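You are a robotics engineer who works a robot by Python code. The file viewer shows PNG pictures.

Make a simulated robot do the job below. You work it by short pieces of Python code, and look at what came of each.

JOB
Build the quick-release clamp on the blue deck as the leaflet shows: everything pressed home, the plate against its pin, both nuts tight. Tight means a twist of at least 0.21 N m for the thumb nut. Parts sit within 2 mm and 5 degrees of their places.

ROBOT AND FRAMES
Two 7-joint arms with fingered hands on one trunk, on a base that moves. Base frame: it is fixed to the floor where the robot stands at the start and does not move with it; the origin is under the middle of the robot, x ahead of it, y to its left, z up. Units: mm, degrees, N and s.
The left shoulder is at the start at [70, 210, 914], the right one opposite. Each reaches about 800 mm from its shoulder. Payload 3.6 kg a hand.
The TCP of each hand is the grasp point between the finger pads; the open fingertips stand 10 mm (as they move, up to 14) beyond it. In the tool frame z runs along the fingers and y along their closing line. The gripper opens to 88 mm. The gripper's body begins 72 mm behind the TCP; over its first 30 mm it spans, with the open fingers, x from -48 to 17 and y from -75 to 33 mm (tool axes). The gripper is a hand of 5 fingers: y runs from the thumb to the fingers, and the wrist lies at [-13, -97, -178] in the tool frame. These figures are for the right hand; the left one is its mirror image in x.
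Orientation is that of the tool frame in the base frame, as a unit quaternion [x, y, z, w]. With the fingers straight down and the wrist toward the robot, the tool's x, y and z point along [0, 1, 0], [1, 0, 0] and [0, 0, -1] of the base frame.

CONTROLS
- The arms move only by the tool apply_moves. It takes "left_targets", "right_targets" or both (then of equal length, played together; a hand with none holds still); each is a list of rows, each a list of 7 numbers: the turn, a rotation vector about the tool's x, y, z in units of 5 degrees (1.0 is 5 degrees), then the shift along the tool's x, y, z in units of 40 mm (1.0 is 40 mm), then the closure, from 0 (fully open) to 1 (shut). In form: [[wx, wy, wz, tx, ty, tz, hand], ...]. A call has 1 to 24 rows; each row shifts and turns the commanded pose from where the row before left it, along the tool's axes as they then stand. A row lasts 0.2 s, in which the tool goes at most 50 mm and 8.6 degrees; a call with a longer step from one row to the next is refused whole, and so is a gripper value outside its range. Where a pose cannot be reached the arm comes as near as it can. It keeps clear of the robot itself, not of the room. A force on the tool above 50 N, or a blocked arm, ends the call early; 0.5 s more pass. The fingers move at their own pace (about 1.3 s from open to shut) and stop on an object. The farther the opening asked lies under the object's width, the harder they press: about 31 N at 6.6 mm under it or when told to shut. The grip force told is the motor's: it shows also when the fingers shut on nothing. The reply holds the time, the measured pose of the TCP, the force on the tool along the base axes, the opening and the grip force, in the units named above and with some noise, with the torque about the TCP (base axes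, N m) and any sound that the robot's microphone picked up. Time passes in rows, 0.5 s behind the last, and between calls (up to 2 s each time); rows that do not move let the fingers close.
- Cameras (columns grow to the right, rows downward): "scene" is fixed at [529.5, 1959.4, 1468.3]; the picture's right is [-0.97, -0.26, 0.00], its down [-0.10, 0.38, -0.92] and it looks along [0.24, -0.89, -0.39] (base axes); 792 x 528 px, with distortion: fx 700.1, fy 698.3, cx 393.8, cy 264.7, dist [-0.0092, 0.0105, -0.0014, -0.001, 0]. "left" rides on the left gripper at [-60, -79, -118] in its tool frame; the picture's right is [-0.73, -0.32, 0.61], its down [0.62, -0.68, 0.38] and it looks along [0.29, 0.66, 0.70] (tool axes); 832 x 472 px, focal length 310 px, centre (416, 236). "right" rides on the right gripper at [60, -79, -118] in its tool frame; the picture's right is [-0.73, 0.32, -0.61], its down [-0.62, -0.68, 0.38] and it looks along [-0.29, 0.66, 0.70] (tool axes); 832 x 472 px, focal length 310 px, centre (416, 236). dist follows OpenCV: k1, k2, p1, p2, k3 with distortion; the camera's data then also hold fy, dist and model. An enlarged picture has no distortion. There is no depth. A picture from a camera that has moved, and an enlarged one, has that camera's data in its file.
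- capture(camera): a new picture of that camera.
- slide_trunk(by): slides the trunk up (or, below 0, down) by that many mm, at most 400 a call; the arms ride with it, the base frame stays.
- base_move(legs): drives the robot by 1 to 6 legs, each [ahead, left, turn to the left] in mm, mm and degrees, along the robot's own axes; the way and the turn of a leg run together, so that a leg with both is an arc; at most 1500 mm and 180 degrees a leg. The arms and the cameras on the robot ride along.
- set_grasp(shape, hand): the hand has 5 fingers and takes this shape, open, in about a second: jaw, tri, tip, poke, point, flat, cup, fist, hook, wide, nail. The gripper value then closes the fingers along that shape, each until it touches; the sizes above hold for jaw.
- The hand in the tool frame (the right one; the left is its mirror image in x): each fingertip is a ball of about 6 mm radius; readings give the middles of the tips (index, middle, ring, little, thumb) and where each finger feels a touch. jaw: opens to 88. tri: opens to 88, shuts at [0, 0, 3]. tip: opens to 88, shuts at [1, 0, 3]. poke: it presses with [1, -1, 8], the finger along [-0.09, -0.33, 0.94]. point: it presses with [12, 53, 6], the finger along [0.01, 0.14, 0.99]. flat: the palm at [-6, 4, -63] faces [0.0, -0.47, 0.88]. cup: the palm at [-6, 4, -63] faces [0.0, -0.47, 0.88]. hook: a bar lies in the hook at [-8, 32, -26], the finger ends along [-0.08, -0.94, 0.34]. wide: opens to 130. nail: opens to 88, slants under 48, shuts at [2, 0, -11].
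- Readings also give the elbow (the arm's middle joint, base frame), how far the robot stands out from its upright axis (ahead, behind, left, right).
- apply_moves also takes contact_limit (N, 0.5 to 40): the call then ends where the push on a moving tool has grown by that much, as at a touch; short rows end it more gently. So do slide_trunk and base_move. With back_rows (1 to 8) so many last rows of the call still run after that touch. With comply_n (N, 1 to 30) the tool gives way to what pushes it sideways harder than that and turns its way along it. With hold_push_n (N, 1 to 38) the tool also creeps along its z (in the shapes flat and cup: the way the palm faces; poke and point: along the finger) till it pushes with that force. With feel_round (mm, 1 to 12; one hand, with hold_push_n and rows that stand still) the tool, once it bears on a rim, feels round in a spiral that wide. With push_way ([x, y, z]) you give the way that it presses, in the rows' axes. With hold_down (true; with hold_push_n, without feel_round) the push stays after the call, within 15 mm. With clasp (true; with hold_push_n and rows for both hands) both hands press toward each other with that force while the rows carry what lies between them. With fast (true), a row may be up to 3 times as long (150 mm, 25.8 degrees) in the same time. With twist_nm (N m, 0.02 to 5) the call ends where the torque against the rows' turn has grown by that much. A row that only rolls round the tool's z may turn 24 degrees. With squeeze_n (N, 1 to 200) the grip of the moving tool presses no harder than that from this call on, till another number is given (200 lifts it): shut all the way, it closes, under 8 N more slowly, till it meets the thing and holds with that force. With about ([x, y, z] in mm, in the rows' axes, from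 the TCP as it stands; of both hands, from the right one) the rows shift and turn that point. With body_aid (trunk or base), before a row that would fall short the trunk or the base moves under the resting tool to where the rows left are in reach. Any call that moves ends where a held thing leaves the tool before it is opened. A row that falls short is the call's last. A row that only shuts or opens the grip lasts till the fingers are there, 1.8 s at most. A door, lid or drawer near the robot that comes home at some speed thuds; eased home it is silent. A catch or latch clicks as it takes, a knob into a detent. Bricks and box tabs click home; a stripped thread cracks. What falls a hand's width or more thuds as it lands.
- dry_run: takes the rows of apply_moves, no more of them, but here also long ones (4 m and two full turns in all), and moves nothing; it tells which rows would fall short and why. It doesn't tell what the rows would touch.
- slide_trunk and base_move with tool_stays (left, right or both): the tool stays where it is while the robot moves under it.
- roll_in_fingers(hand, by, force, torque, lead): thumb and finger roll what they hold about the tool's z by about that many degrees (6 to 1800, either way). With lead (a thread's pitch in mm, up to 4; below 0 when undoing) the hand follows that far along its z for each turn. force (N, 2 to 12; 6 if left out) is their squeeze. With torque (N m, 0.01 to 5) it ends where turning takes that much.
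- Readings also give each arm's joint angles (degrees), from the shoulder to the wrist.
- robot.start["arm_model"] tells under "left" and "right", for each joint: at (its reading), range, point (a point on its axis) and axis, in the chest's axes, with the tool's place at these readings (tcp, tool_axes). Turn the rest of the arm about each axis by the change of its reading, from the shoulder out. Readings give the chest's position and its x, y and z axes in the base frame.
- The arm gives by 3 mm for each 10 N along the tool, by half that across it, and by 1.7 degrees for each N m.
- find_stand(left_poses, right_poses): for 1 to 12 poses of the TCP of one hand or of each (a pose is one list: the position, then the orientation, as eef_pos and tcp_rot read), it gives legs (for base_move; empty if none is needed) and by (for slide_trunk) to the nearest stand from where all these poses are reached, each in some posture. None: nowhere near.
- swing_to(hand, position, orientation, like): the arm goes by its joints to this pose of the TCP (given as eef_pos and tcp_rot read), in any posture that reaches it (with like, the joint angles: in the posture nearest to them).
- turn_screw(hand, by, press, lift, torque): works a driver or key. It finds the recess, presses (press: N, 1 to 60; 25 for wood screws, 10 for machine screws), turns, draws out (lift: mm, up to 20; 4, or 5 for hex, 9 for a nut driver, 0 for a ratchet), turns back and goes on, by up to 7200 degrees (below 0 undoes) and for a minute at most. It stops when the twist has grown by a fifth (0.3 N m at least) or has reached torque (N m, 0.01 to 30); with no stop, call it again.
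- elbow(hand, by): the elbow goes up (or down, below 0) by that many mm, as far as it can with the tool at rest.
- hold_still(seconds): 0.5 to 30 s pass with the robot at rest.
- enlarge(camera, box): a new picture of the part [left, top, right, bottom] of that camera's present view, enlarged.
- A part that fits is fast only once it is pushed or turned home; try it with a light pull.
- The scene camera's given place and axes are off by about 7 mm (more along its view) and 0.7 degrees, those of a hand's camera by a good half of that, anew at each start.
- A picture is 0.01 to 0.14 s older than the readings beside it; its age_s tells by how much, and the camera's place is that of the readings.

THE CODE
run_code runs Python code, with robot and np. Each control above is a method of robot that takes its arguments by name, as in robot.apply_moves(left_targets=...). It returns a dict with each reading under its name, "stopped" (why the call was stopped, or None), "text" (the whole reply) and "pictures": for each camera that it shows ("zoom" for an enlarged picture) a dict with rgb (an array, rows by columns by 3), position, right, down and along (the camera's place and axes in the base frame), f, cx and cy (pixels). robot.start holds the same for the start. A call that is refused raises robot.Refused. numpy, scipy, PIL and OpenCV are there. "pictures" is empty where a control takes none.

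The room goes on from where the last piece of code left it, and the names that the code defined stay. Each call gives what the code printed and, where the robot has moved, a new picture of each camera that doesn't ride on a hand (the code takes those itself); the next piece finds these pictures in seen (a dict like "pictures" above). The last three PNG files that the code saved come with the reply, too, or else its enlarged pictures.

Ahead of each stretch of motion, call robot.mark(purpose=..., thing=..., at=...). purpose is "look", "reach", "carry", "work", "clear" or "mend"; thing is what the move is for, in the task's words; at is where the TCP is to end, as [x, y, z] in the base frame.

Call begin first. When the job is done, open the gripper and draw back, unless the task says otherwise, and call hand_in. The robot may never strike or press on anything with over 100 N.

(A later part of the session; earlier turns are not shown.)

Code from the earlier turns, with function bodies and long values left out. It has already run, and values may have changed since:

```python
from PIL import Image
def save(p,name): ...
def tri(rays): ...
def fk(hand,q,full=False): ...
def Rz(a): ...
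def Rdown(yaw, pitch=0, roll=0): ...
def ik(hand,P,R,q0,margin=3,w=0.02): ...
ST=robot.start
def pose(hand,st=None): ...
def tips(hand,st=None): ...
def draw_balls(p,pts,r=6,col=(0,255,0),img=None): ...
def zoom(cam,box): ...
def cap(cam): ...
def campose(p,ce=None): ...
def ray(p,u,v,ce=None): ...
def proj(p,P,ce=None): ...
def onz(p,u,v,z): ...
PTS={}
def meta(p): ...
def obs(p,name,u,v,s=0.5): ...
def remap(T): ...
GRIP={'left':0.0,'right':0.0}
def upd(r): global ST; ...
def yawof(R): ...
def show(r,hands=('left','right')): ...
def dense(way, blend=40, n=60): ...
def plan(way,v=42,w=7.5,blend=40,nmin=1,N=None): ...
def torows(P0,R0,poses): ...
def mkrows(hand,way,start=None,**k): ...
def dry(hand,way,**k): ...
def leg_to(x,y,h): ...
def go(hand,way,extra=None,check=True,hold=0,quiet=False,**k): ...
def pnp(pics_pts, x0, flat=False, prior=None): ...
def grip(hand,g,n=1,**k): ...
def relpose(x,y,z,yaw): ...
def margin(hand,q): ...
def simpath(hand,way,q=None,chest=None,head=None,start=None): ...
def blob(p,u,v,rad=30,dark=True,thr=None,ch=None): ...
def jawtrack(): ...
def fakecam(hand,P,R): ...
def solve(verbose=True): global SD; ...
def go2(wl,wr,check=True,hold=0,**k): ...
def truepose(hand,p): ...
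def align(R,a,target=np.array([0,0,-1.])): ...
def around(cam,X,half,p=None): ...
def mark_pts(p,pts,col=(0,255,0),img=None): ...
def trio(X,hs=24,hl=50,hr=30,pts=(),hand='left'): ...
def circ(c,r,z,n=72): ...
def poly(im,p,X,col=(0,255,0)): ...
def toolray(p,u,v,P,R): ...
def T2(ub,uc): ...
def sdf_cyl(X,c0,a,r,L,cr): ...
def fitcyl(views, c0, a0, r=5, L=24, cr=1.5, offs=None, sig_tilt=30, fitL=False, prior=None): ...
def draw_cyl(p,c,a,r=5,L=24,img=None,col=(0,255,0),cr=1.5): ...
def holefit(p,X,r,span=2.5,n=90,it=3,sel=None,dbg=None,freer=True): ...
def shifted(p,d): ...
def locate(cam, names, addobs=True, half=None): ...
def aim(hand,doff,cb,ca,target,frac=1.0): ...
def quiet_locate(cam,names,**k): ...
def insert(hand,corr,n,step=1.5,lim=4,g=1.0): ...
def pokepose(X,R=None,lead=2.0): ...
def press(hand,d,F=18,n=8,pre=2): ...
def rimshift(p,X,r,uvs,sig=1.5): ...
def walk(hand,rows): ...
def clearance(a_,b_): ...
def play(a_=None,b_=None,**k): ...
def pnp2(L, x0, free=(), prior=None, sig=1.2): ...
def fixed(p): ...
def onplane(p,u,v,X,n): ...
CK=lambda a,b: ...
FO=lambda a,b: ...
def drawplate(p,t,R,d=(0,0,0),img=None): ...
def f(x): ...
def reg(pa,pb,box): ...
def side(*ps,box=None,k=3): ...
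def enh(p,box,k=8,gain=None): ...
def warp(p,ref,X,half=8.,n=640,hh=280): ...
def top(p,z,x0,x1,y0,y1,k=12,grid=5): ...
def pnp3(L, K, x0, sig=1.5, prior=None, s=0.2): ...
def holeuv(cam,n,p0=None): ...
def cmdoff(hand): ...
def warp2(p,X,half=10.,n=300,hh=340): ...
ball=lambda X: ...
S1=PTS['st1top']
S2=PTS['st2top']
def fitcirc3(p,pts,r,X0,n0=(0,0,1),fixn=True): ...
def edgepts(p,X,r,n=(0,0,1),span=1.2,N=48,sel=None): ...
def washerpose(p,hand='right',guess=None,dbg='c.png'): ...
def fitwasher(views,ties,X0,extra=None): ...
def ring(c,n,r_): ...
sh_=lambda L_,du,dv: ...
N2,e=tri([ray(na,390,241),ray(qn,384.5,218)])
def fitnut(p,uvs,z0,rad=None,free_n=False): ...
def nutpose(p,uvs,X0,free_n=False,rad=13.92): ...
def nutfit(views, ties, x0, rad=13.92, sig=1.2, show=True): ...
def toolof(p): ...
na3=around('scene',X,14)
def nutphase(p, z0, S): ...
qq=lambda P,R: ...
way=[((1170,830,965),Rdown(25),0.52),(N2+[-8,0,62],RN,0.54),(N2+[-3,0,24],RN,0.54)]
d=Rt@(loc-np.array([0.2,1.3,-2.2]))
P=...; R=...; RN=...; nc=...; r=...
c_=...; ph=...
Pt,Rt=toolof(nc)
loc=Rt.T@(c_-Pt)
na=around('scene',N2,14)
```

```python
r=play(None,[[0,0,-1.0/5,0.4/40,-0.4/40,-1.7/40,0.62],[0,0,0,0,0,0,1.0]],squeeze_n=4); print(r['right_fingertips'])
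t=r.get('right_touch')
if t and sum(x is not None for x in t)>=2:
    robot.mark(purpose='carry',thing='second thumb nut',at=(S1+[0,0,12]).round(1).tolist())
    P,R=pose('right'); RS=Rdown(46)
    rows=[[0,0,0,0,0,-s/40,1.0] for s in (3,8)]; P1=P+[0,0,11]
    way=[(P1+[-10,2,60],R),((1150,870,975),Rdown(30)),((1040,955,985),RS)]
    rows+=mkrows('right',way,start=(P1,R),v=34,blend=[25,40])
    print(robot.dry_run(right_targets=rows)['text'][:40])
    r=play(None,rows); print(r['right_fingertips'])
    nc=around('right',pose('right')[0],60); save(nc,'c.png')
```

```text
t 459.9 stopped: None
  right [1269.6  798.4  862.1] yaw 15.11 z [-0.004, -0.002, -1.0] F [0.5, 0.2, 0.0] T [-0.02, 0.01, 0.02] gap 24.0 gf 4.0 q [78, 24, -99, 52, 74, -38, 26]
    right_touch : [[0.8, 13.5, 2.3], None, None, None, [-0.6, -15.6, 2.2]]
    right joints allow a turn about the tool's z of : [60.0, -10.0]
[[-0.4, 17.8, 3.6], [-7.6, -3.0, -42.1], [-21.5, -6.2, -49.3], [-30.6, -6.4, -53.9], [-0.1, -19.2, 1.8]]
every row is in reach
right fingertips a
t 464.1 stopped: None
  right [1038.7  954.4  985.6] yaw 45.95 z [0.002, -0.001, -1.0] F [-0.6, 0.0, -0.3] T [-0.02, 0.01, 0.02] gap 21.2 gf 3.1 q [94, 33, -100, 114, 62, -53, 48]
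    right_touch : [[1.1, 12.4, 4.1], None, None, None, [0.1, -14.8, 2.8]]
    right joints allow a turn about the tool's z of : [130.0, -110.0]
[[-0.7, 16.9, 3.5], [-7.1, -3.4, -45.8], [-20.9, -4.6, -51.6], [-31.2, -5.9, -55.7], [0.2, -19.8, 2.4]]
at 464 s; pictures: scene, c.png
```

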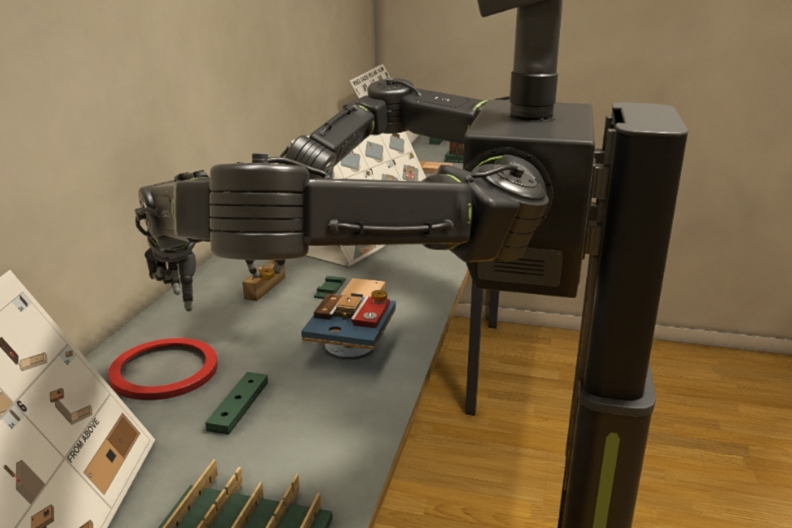

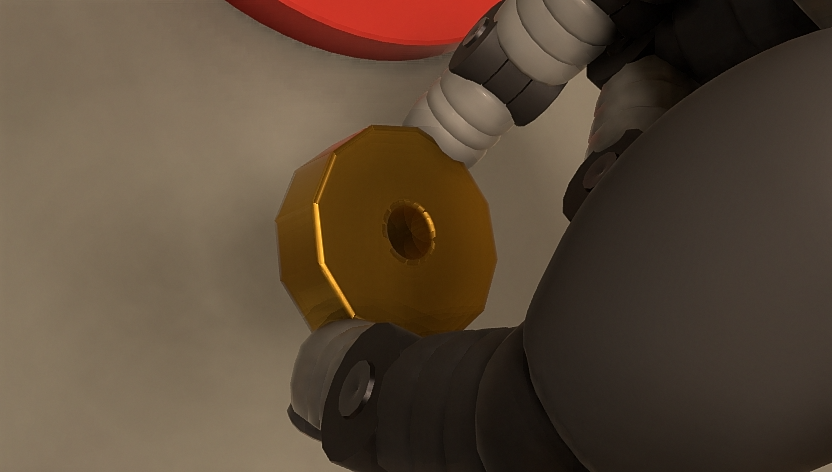

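```python
r=upd(robot.base_move(legs=[[-150,0,0]])); show(r); print(r['robot x, y, heading'])
if not r['stopped'] and r.get('right_touch'):
    PS=S1+[0,0,13+6]-RS@np.array([0,-1,-1.2]); print(PS)
    r=go('right',[(PS+[6,-2,16],RS),(PS,RS)],v=16,blend=10); print(r['right_fingertips'])
    pr=cap('right'); pl=cap('left'); X=S1+[0,0,8]
    nc=around('right',X,66,pr); save(nc,'c.png')
    nb=around('left',X+[0,0,4],40,pl); save(nb,'b.png')
    na=around('scene',X,14); save(na,'a.png')
```

```text
t 466.2 stopped: None
  left [ 952.2 1105.9 1002.4] yaw -50.01 z [0.005, -0.007, -1.0] F [0.5, 0.2, 0.2] T [0.0, 0.0, -0.01] gap 48.0 gf 0.0 q [109, 50, -119, 102, 104, -37, -8]
  right [891.7 950.3 984.3] yaw 45.95 z [0.003, 0.001, -1.0] F [-0.2, 0.5, -0.7] T [0.0, 0.0, 0.02] gap 20.5 gf 2.8 q [94, 33, -100, 114, 62, -53, 48]
    right_touch : [[0.3, 13.4, 4.1], None, None, None, [1.2, -14.7, 3.2]]
[408.7, 931.1, 1.8]
[848.8 968.2 957.3]
t 467.8 stopped: None
  right [848.2 967.9 958.3] yaw 45.95 z [0.004, 0.0, -1.0] F [-0.7, -0.7, 0.3] T [0.0, 0.02, -0.03] gap 20.7 gf 2.9 q [89, 30, -101, 121, 52, -57, 58]
    right_touch : [[1.0, 12.8, 4.0], None, None, None, [-0.3, -14.8, 3.5]]
    right joints allow a turn about the tool's z of : [130.0, -130.0]
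[[-0.7, 16.9, 3.5], [-7.1, -2.7, -45.1], [-20.9, -4.6, -51.6], [-31.2, -5.9, -55.7], [0.1, -19.3, 3.9]]
at 468 s; pictures: scene, c.png, b.png, a.png
```

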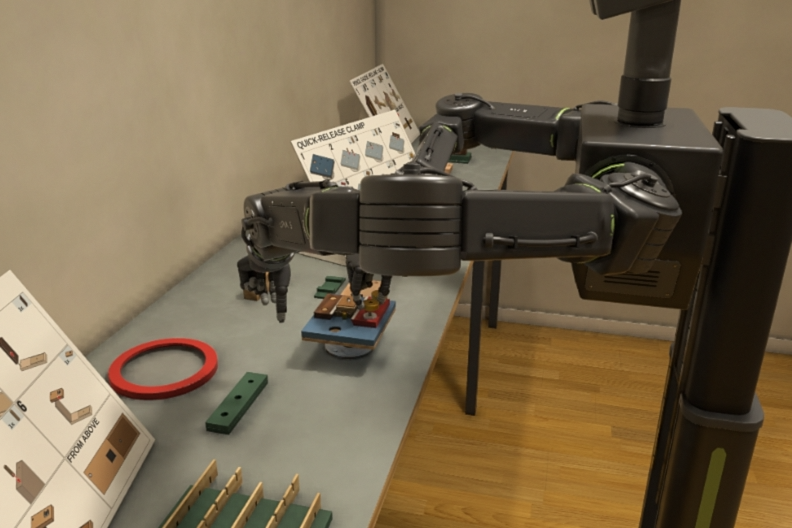

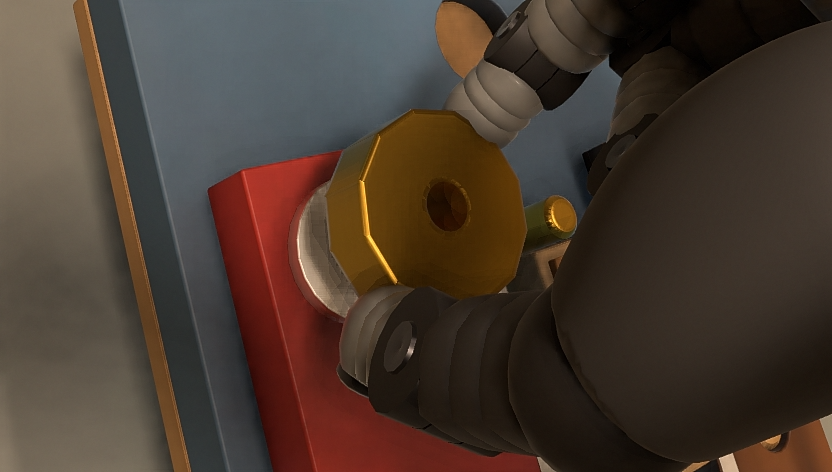

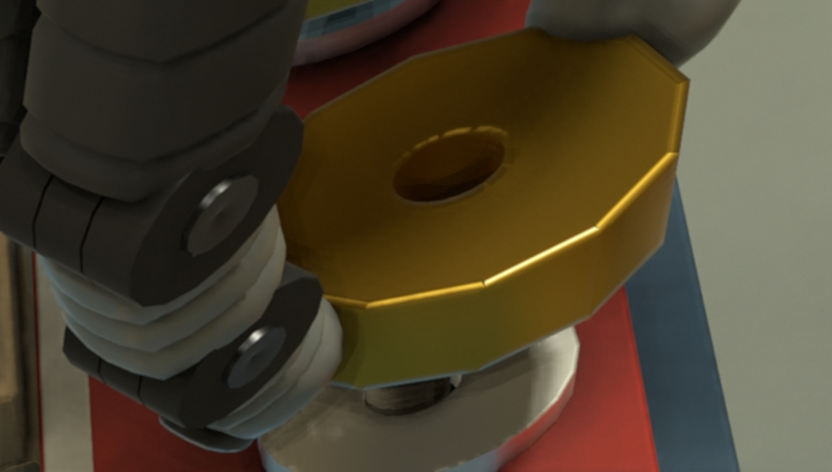

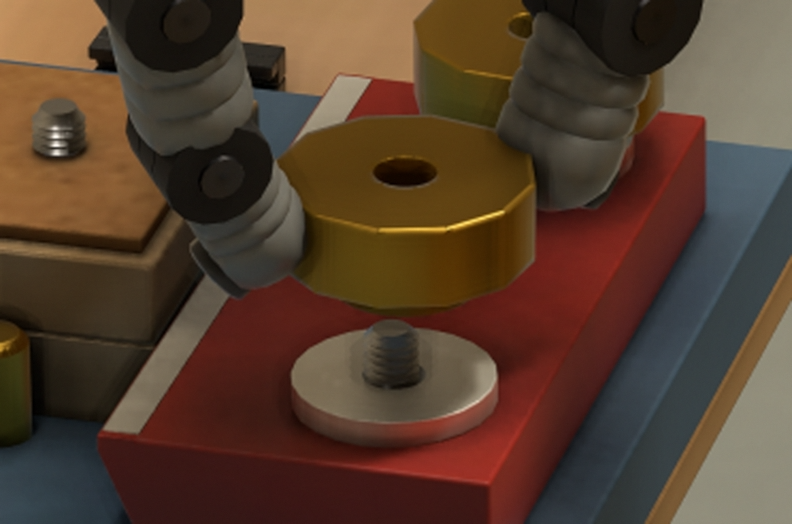

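```python
JA=onz(na,490,485,930.55); print(JA, proj(na,S1))
views=[(na,[(405,170.5,'c'),(377,229,0),(444,229,0),(502,212,0),(534,185,0),(318,217,0),(430,115,0),(364,117,0),(307,133,0),(379,306,-9),(447,307,-9),(503,290,-9),(536,261,-9),(320,293,-9)]),
       (nb,[(450,165,'c'),(365,305,0),(483,284,0),(597,228,0),(678,154,0),(689,80,0),(412,58,0),(359,388,-9),(478,371,-9),(588,315,-9),(664,242,-9)]),
       (nc,[(447,204,'c'),(412,109,0),(377,133,0),(361,180,0),(367,235,0),(395,283,0),(520,181,0),(528,232,0),(516,276,0),(327,196,-9),(331,251,-9)])]
ties=[(nc,JA,243,170),(nc,PTS['pintop'],562,214),holeuv('left','bh',pl)]
c_,n_,ph,SH=nutfit(views,ties,[848,968,958,0,0])
e=c_-13*n_-S1-[.15,0,0]; print('bottom - stud',e.round(2))
```

```text
[832.7 982.8 930.5] [392.2 325.3]
bh (array([ 897.3, 1002.7,  918.9]), np.float64(10.244213358571173), 1.0, 90)
top [846.38, 967.86, 957.99] phase 5.6 tilt [0.4, -0.8] sd [0.09, 0.23, 0.13, 0.19, 0.29, 0.26] {'left': [-0.09, 0.05, -0.42], 'right': [-0.81, -1.78, 0.46]} cost 33.1
bottom - stud [-1.7  0.4  5.5]
at 468 s; pictures: a.png, b.png, c.png
```

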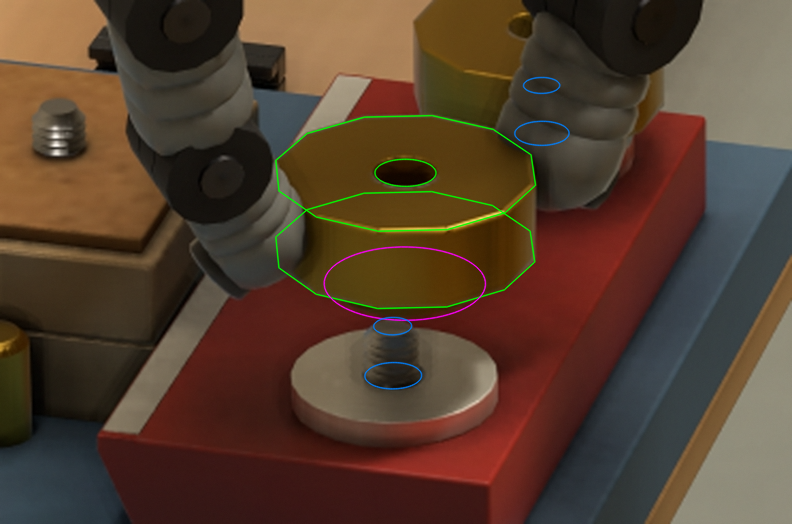

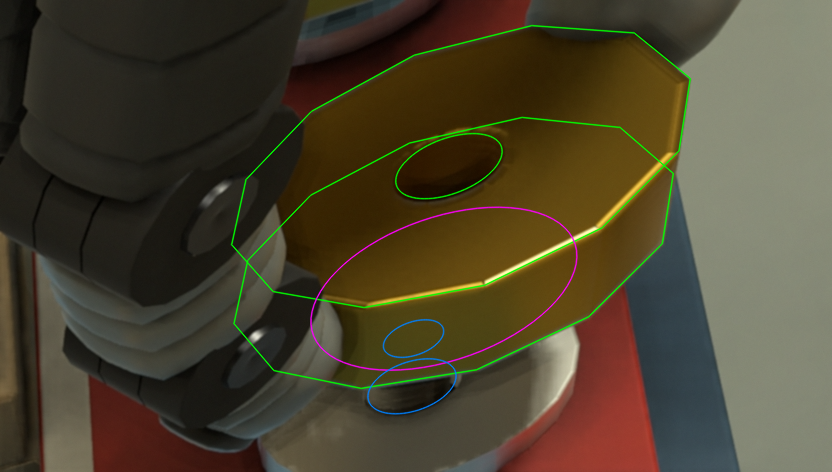

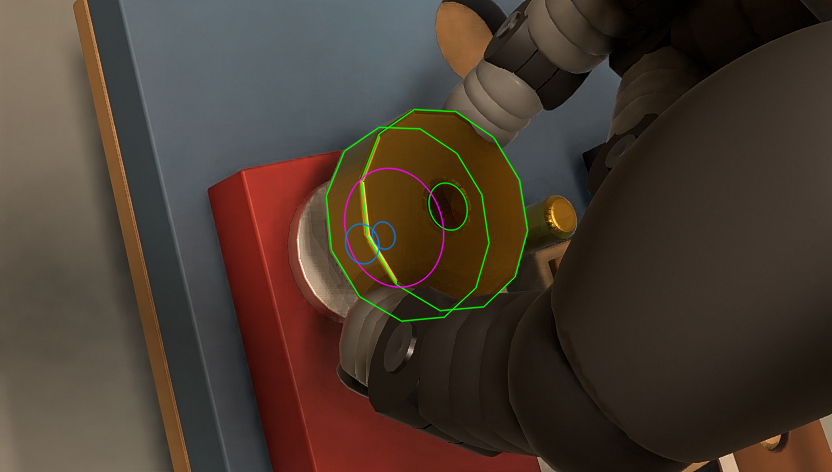

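```python
robot.mark(purpose='work',thing='screw on the second thumb nut',at=(S1+[0,0,5]).round(1).tolist())
P,R=pose('right')
st=[(1.0,-0.2,-1.6),(0.6,-0.1,-1.7),(0,0,-1.3),(0,0,-1),(0,0,-.8),(0,0,-.7),(0,0,-.7),(0,0,-.7),(0,0,-.6)]
r=play(None,[[0,0,0,*(R.T@np.array(s)/40),1.0] for s in st],contact_limit=2.2); print(r['right_fingertips'])
pr=cap('right'); pl=cap('left')
nc=around('right',X,66,pr); save(nc,'c.png')
nb=around('left',X+[0,0,4],40,pl); save(nb,'b.png')
na2=around('scene',X,14); save(na2,'a.png')
```

```text
t 470.1 stopped: None
  right [850.1 967.4 951. ] yaw 46.21 z [0.003, 0.001, -1.0] F [-1.1, -1.2, 0.8] T [0.01, -0.04, 0.01] gap 22.1 gf 3.1 q [88, 30, -102, 120, 51, -57, 58]
    right_touch : [[1.5, 13.0, 4.5], None, None, None, [-0.5, -15.1, 1.4]]
    right joints allow a turn about the tool's z of : [130.0, -130.0]
[[-0.7, 16.9, 3.5], [-7.1, -2.7, -45.1], [-20.9, -4.6, -51.6], [-31.2, -5.9, -55.7], [0.6, -19.1, 2.7]]
at 470 s; pictures: scene, c.png, b.png, a.png
```

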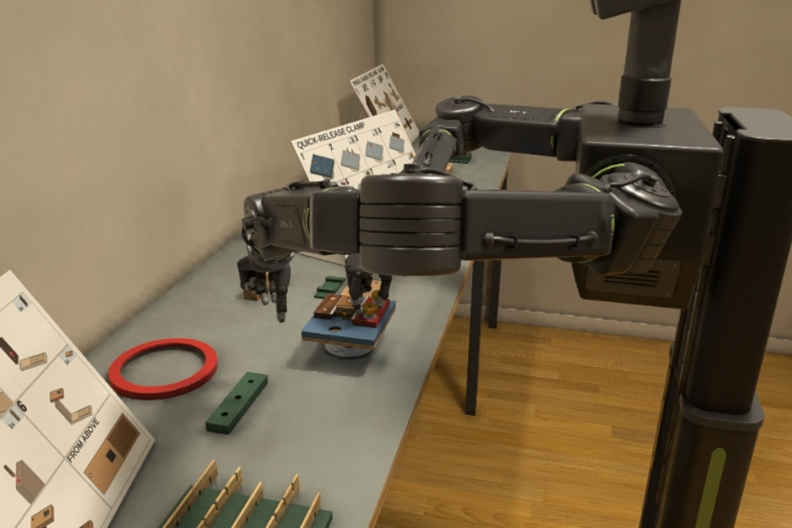

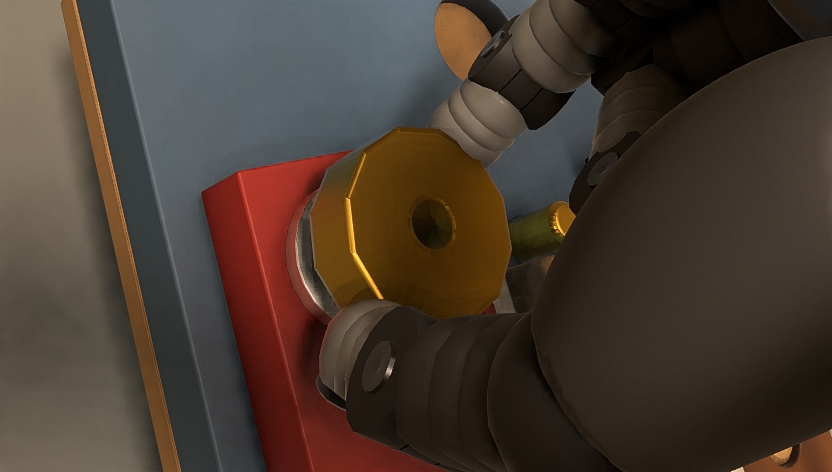

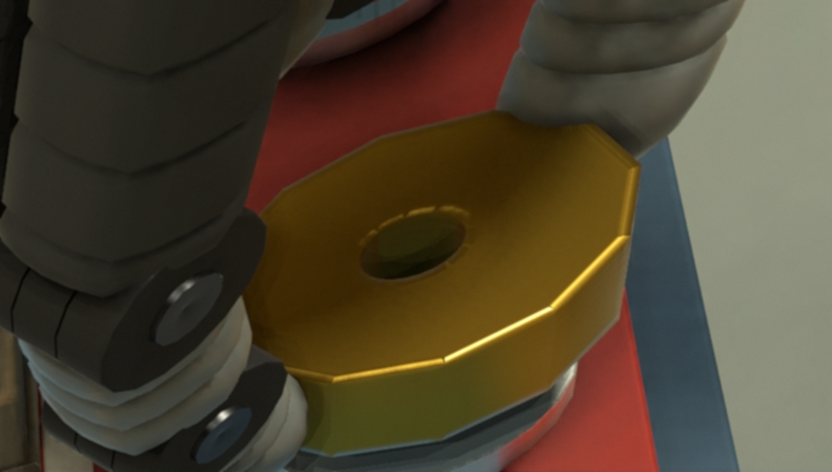

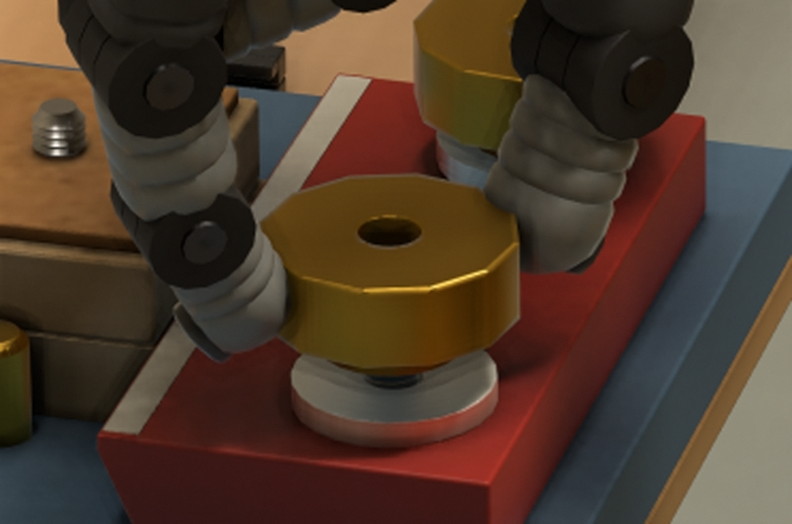

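```python
def ztop(p,uv,S): o_,d_=ray(p,*uv); return (o_+d_*(S[1]-o_[1])/d_[1]).round(2)
print('now',ztop(na2,(389,230),S1),'first nut at start',ztop(na3,(398,228.5),S2),'seated',ztop(na3,(398,260.5),S2))
r=upd(robot.roll_in_fingers(hand='right',by=360,force=5,torque=0.1,lead=1.0)); show(r,('right',)); print(r['right_fingertips'])
nc=around('right',X,66); save(nc,'c.png')
na5=around('scene',X,14); save(na5,'a.png')
```

```text
now [848.3 967.5 950.8] first nut at start [849.8 907.9 950.7] seated [849.9 907.9 946.8]
t 492.6 stopped: None
  right [849.1 967.8 947.1] yaw 46.06 z [0.003, 0.001, -1.0] F [-1.1, -0.1, -0.6] T [-0.05, 0.0, -0.05] gap 27.0 gf 0.1 q [88, 30, -102, 120, 50, -57, 58]
    fingers rolled : 361.0
    strokes : 11
[[7.8, 19.4, 3.8], [-6.5, -2.8, -40.1], [-20.8, -5.4, -45.3], [-30.4, -6.7, -50.5], [-7.5, -21.1, 3.5]]
at 493 s; pictures: scene, c.png, a.png
```

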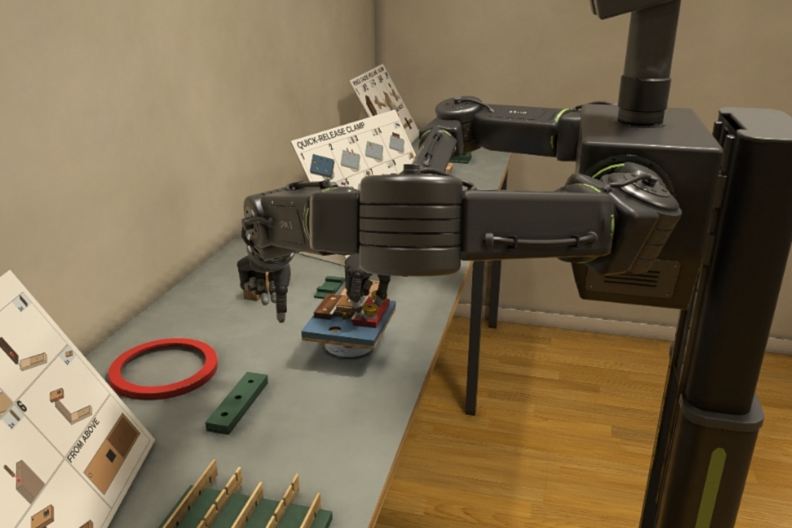

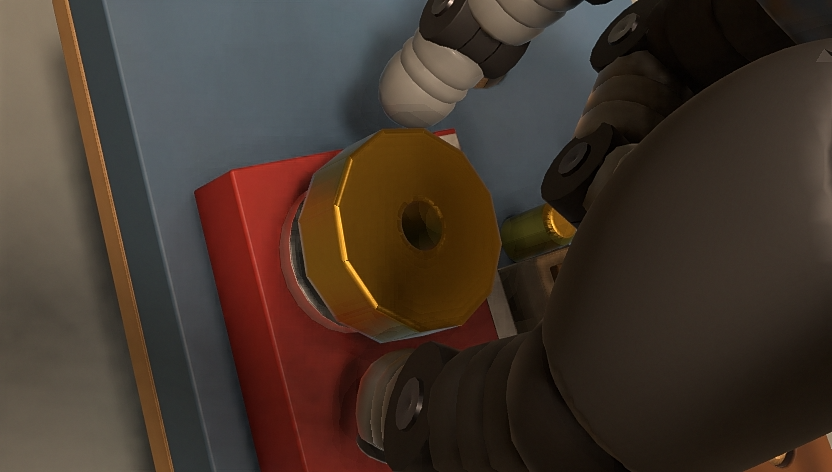

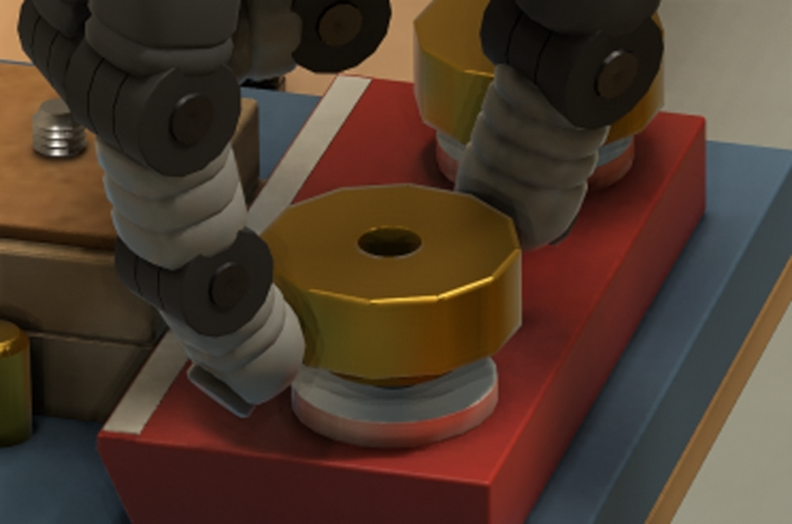

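```python
r=upd(robot.roll_in_fingers(hand='right',by=1050,force=5,torque=0.08,lead=0.7)); show(r,('right',)); print(r['right_fingertips'])
nc=around('right',X,66); save(nc,'c.png')
na6=around('scene',X,14); save(na6,'a.png')
```

```text
t 546.2 stopped: the twist at the wrist rose to the torque asked for
  right [848.5 967.3 947.1] yaw 46.82 z [-0.002, 0.001, -1.0] F [-0.7, 0.0, 0.9] T [0.0, 0.0, -0.03] gap 45.1 gf 0.0 q [87, 31, -101, 120, 51, -57, 57]
    fingers rolled : 854.0
    strokes : 21
[[-0.2, 28.1, 4.2], [-6.3, -2.9, -40.8], [-21.3, -5.9, -45.7], [-30.8, -6.9, -51.8], [0.3, -29.1, 1.3]]
at 546 s; pictures: scene, c.png, a.png
```

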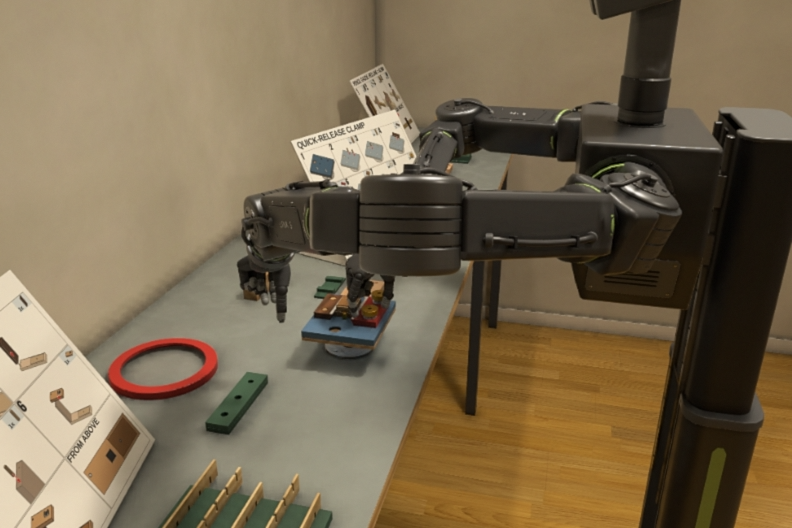

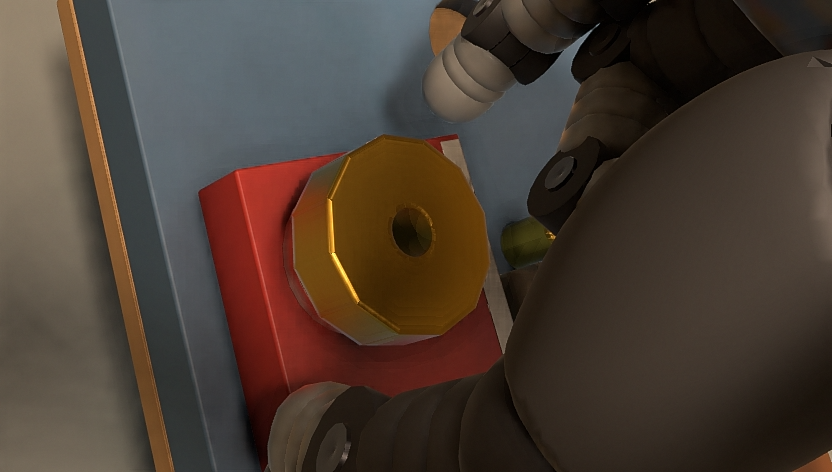

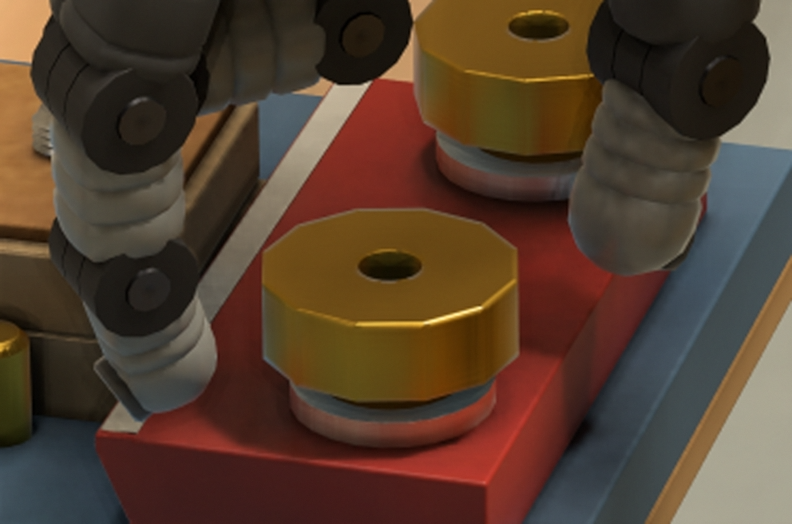

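```python
print(ztop(na6,(389,264.5),S1))
def phase(p,pts,S):
    V=np.array([onz(p,*uv,946.85) for uv in pts]); c=np.array([S[0]+.2,S[1],946.85]); a=np.arctan2(*(V-c)[:,[1,0]].T)
    return (np.degrees(np.angle(np.exp(12j*a).mean()))/12)%30, np.linalg.norm(V-c,axis=1).round(1)
phB,_=phase(na6,[(356,324),(423,324),(483,309),(517,281),(517,249),(483,222),(424,209),(357,209),(299,224),(264,251),(263,283),(296,310)],S1); print(phB,_)
yw=phB+15+30*np.round((80-phB-15)/30); print(yw)
GRIP['right']=0.49
P,R=pose('right'); RT=Rdown(yw)
# reading offset at this spot: the tips are centred on the nut now
robot.mark(purpose='reach',thing='second thumb nut',at=(S1+[0,0,6]).round(1).tolist())
PT=np.array([S1[0]+.5,S1[1]+.3,945.6])
r=go('right',[(P+[0,0,14],R),(PT+[0,0,21],RT)],v=12,w=7,blend=6)
r=upd(robot.set_grasp(shape='tri',hand='right')); GRIP['right']=0; print(r['right_fingertips'])
nc=around('right',S1+[0,0,7],66); save(nc,'c.png')
```

```text
[848.4 967.5 946.7]
2.0331813440454853 [14.3 14.5 14.5 14.1 13.8 13.6 13.1 13.2 13.4 13.6 14.  14.4]
77.03318134404549
t 548.1 stopped: None
  right [849.  967.5 965.6] yaw 77.03 z [0.0, 0.002, -1.0] F [0.5, -0.2, -0.2] T [0.03, 0.02, 0.02] gap 45.1 gf 0.1 q [93, 32, -103, 112, 83, -42, 7]
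    right joints allow a turn about the tool's z of : [160.0, -100.0]
[[6.9, 44.8, 4.0], [-7.5, 42.2, 4.3], [-21.3, -5.9, -45.7], [-30.8, -6.9, -51.8], [-0.5, -49.1, 2.9]]
at 549 s; pictures: scene, c.png
```

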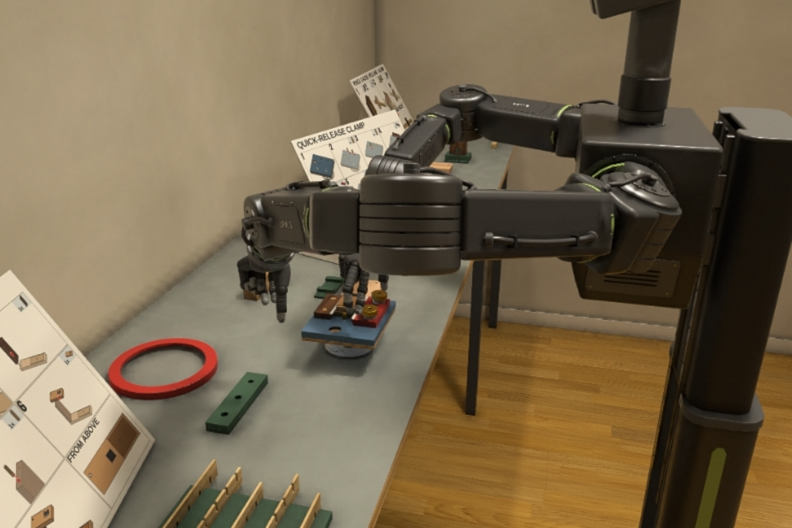

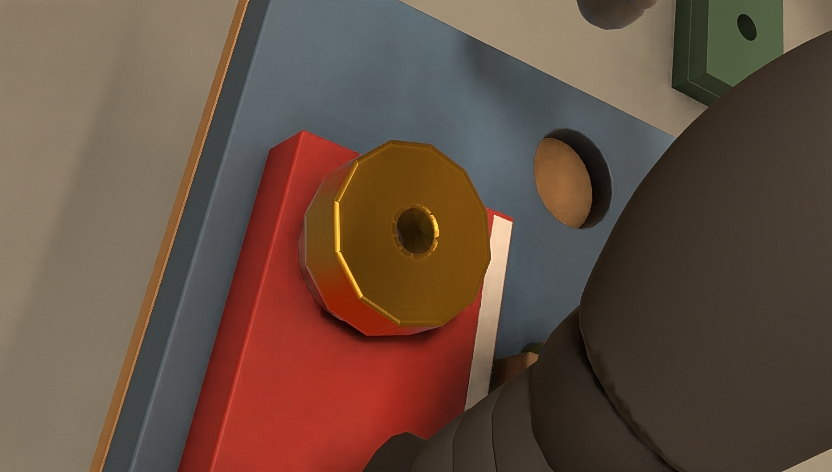

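```python
c_,n_,ph,SH=nutfit([(nc,[(415,230,'c'),(391,140,0),(356,159,0),(336,201,0),(338,252,0),(361,298,0),(400,326,0),(443,327,0),(476,303,0),(492,262,0),(488,213,0),(467,171,0),(431,144,0),(305,213,-9),(306,264,-9),(328,309,-9),(366,335,-9)])],[],[*S1[:2],946.8,0,0],sig=.001)
Pt,Rt=toolof(nc); loc=Rt.T@(c_-Pt); print('tool',loc.round(2),'yaw',yawof(Rt))
d=Rt@(loc-np.array([0.2,1.2,-2.2])); print(d)
if np.linalg.norm(d[:2])<4 and -23<d[2]<-17:
    P,R=pose('right')
    rows=[[0,0,0,*(R.T@np.array(s)/40),g] for s,g in (((d[0]*.5,d[1]*.5,-1.5),0.3),((d[0]*.5,d[1]*.5,-2),0.52),((0,0,-2.5),0.55),((0,0,(d[2]+6)*.4),0.56),((0,0,(d[2]+6)*.35),0.56),((0,0,(d[2]+6)*.25),0.56))]
    r=play(None,rows); print(r['right_fingertips'])
    nc=around('right',S1+[0,0,7],66); Pt,Rt=toolof(nc)
    Image.fromarray(draw_balls(nc,np.array(ST['right_fingertips'])[[0,1,4]]@Rt.T+Pt)).save('b.png')
    na=around('scene',X,14); Image.fromarray(draw_balls(na,tips('right')[[0,1,4]])).save('a.png')
```

```text
top [848.07, 968.33, 946.58] phase 1.6 tilt [-0.8, 0.6] sd [0.28, 0.21, 0.53, 0.29, 0.56, 0.56] {'right': [-0.0, -0.0, 0.0]} cost 9.0
tool [-0.6  0.2 18.1] yaw 77.00997165835
[  0.5  -1.1 -20.3]
t 550.8 stopped: None
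  right [849.  966.6 946.6] yaw 76.91 z [0.0, 0.002, -1.0] F [0.7, -0.6, -0.5] T [0.0, 0.01, -0.01] gap 38.2 gf 0.1 q [90, 32, -104, 111, 81, -40, 7]
    right joints allow a turn about the tool's z of : [160.0, -100.0]
[[6.4, 25.2, 4.4], [-7.1, 26.2, 3.7], [-21.9, -5.7, -47.1], [-30.8, -6.9, -51.8], [-0.8, -25.2, 2.1]]
at 551 s; pictures: scene, c.png, b.png, a.png
```

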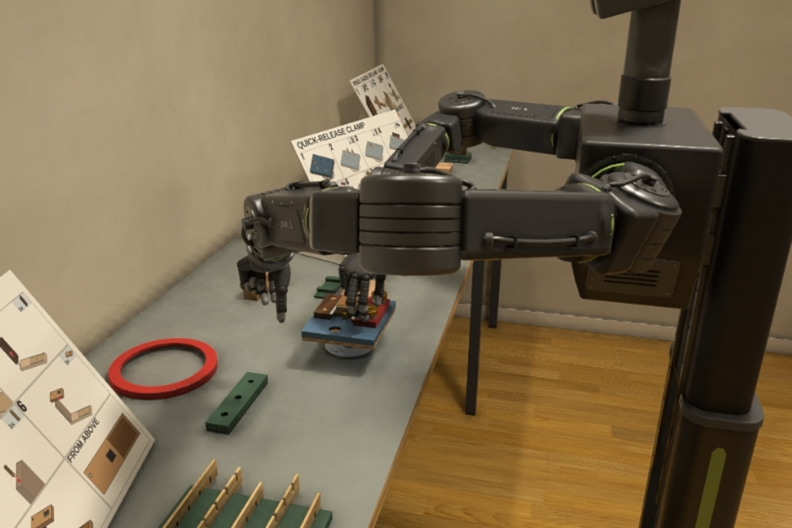

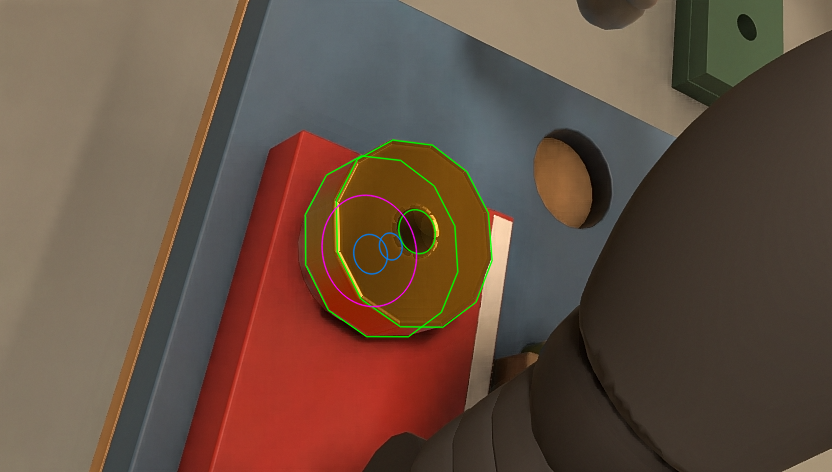

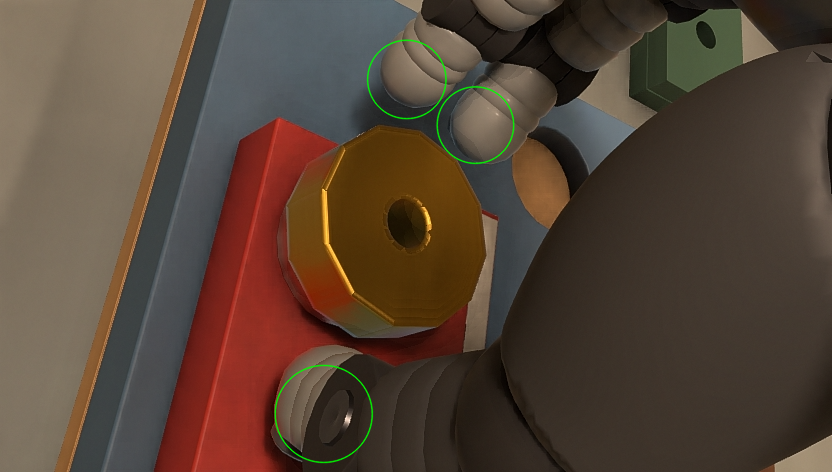

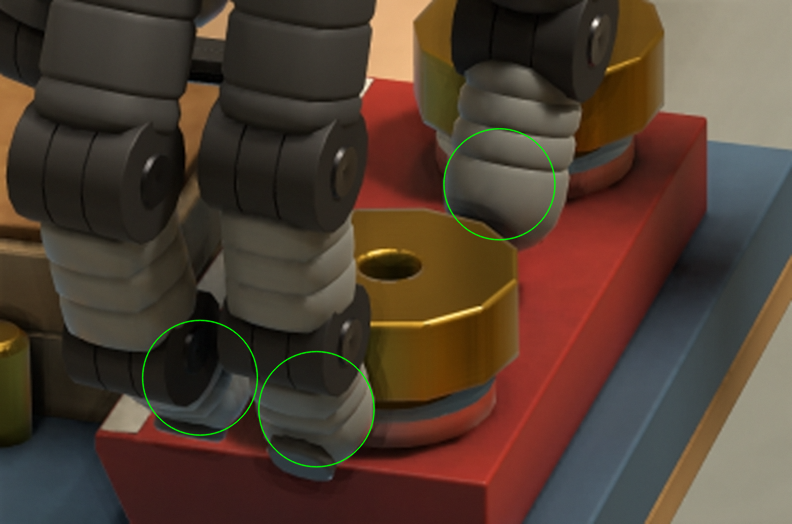

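```python
robot.mark(purpose='work',thing='tighten the second thumb nut',at=pose('right')[0].round(1).tolist())
r=grip('right',1.0,squeeze_n=22)
T0=np.array(r['right_torque']); F0=np.array(r['right_force'])
ncA=around('right',S1+[0,0,7],66); naA=around('scene',X,14)
r=play(None,[[0,0,3/5,0,0,0,1.0]]*15,twist_nm=0.30); print(r['right_fingertips'])
ncB=around('right',S1+[0,0,7],66); naB=around('scene',X,14)
save(ncA,'b.png'); save(ncB,'c.png'); Image.fromarray(np.vstack([naA['rgb'][150:450],naB['rgb'][150:450]])).save('a.png')
```

```text
t 552.7 stopped: None
  right [849.1 967.  946.5] yaw 77.03 z [0.0, 0.004, -1.0] F [0.5, 0.8, 0.8] T [0.05, -0.02, 0.05] gap 16.4 gf 15.7 q [90, 32, -104, 111, 81, -40, 7]
    left_mean force : [0.09, -0.11, 0.03]
    right_mean force : [0.58, 0.84, 0.09]
    right_touch : [[6.9, 12.2, 5.0], [-6.6, 11.0, 2.3], None, None, [0.0, -13.8, 1.8]]
    right joints allow a turn about the tool's z of : [160.0, -100.0]
  tips [[7.6, 15.1, 4.2], [-8.3, 14.0, 2.4], [-19.7, -5.8, -52.1], [-29.9, -5.9, -56.7], [-0.8, -17.0, 2.2]]
t 557.4 stopped: None
  right [847.  971.1 944.3] yaw 32.77 z [0.001, 0.002, -1.0] F [-3.8, 6.4, 0.3] T [0.03, 0.03, 0.21] gap 15.1 gf 22.5 q [85, 28, -99, 122, 45, -68, 73]
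    right_touch : [[5.1, 10.2, 4.0], [-6.8, 13.1, 3.4], None, None, [-1.0, -13.2, 1.5]]
    right joints allow a turn about the tool's z of : [120.0, -150.0]
[[8.0, 12.2, 4.6], [-6.4, 15.6, 2.3], [-21.5, -4.5, -55.2], [-30.6, -5.2, -59.1], [0.2, -15.5, 2.0]]
at 557 s; pictures: scene, b.png, c.png, a.png
```

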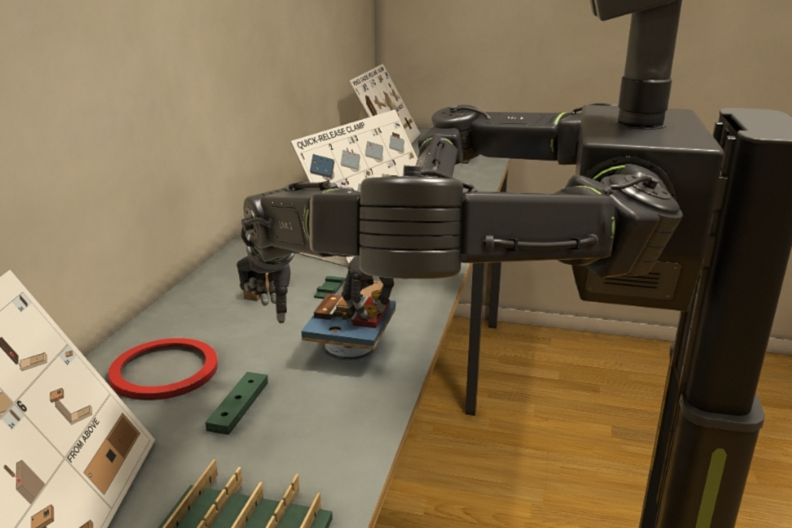

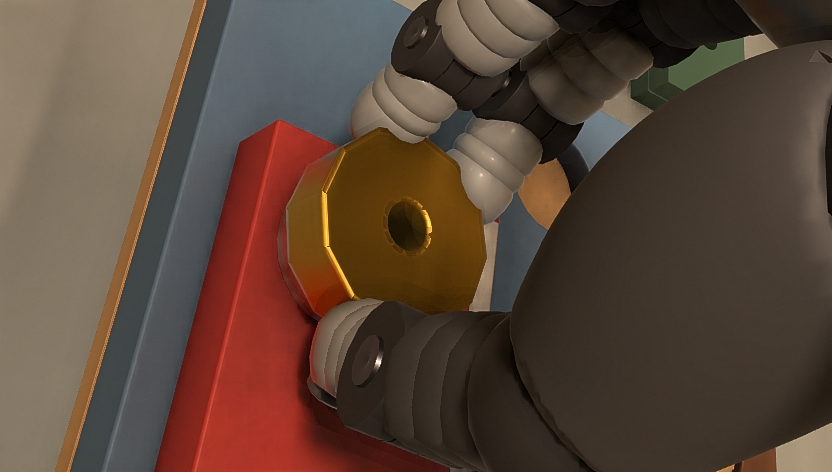

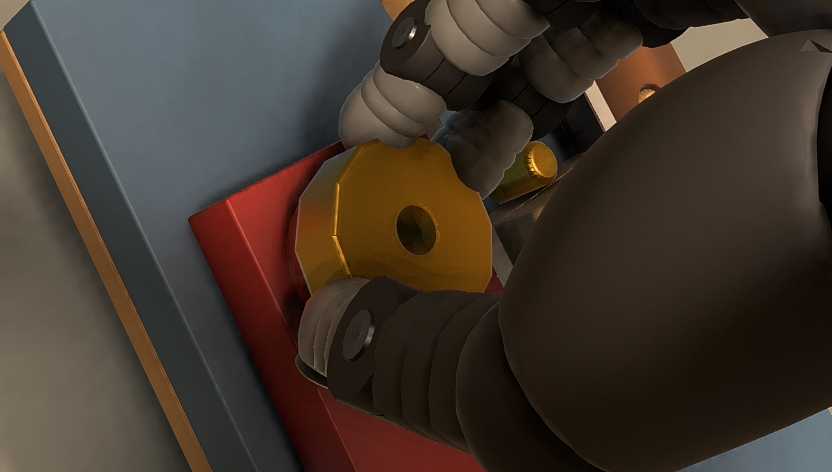

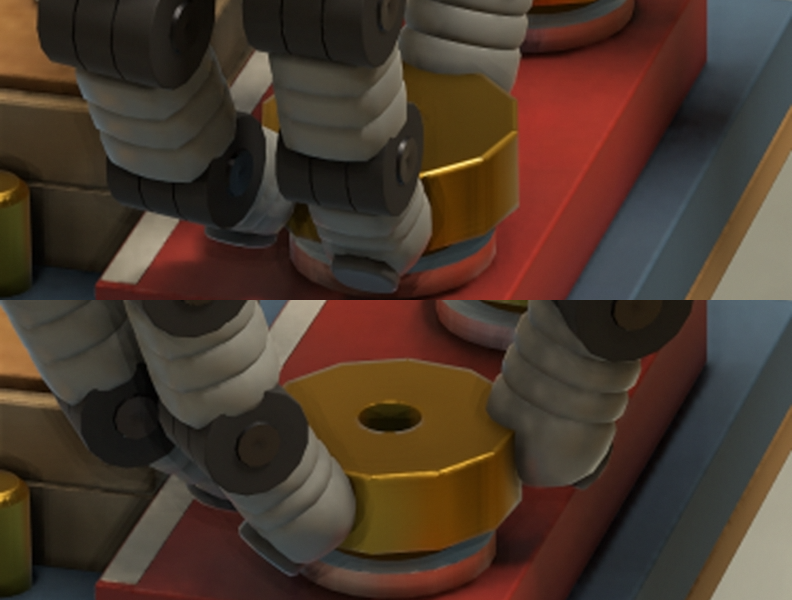

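```python
phB2,_=phase(naB,[(370,325),(438,322),(492,303),(521,273),(472,218),(411,208),(345,212)],S1); print(phB,phB2,_)
rows=[[0,0,2.5/5,0,0,0,1.0]]*13
print(robot.dry_run(right_targets=rows)['text'][:400])
r=play(None,rows,twist_nm=0.12); print(r['right_fingertips'])
ncC=around('right',S1+[0,0,7],66); naC=around('scene',X,14); save(ncC,'c.png'); save(naC,'a.png')
```

```text
2.0331813440454853 7.557156923975673 [14.3 14.5 14.3 14.1 13.5 13.  13. ]
every row is in reach
right fingertips at the last pose, as now bent (base frame): [[861.0, 975.0, 942.0], [865.0, 960.0, 942.0], [845.0, 945.0, 1000.0], [844.0, 935.0, 1004.0], [833.0, 967.0, 943.0]]
t 561.0 stopped: stopped in row 12 (right hand): the torque grew by the amount asked; the commanded pose is now the measured one
  right [847.5 970.7 944.3] yaw 7.22 z [0.001, 0.004, -1.0] F [-0.9, 3.5, -0.1] T [0.06, -0.01, 0.3] gap 14.6 gf 22.4 q [99, 16, -112, 120, 50, -78, 109]
    right_touch : [[6.9, 11.0, 3.6], [-7.5, 11.9, 2.6], None, None, [0.7, -12.8, 2.1]]
    right joints allow a turn about the tool's z of : [90.0, -60.0]
    stopped in row 12 (right hand) : the torque grew by the amount asked; the commanded pose is now the measured one
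[[10.0, 12.1, 3.7], [-10.0, 14.4, 2.9], [-21.5, -4.5, -55.2], [-30.6, -5.2, -59.1], [-0.9, -15.8, 2.6]]
at 561 s; pictures: scene, c.png, a.png
```

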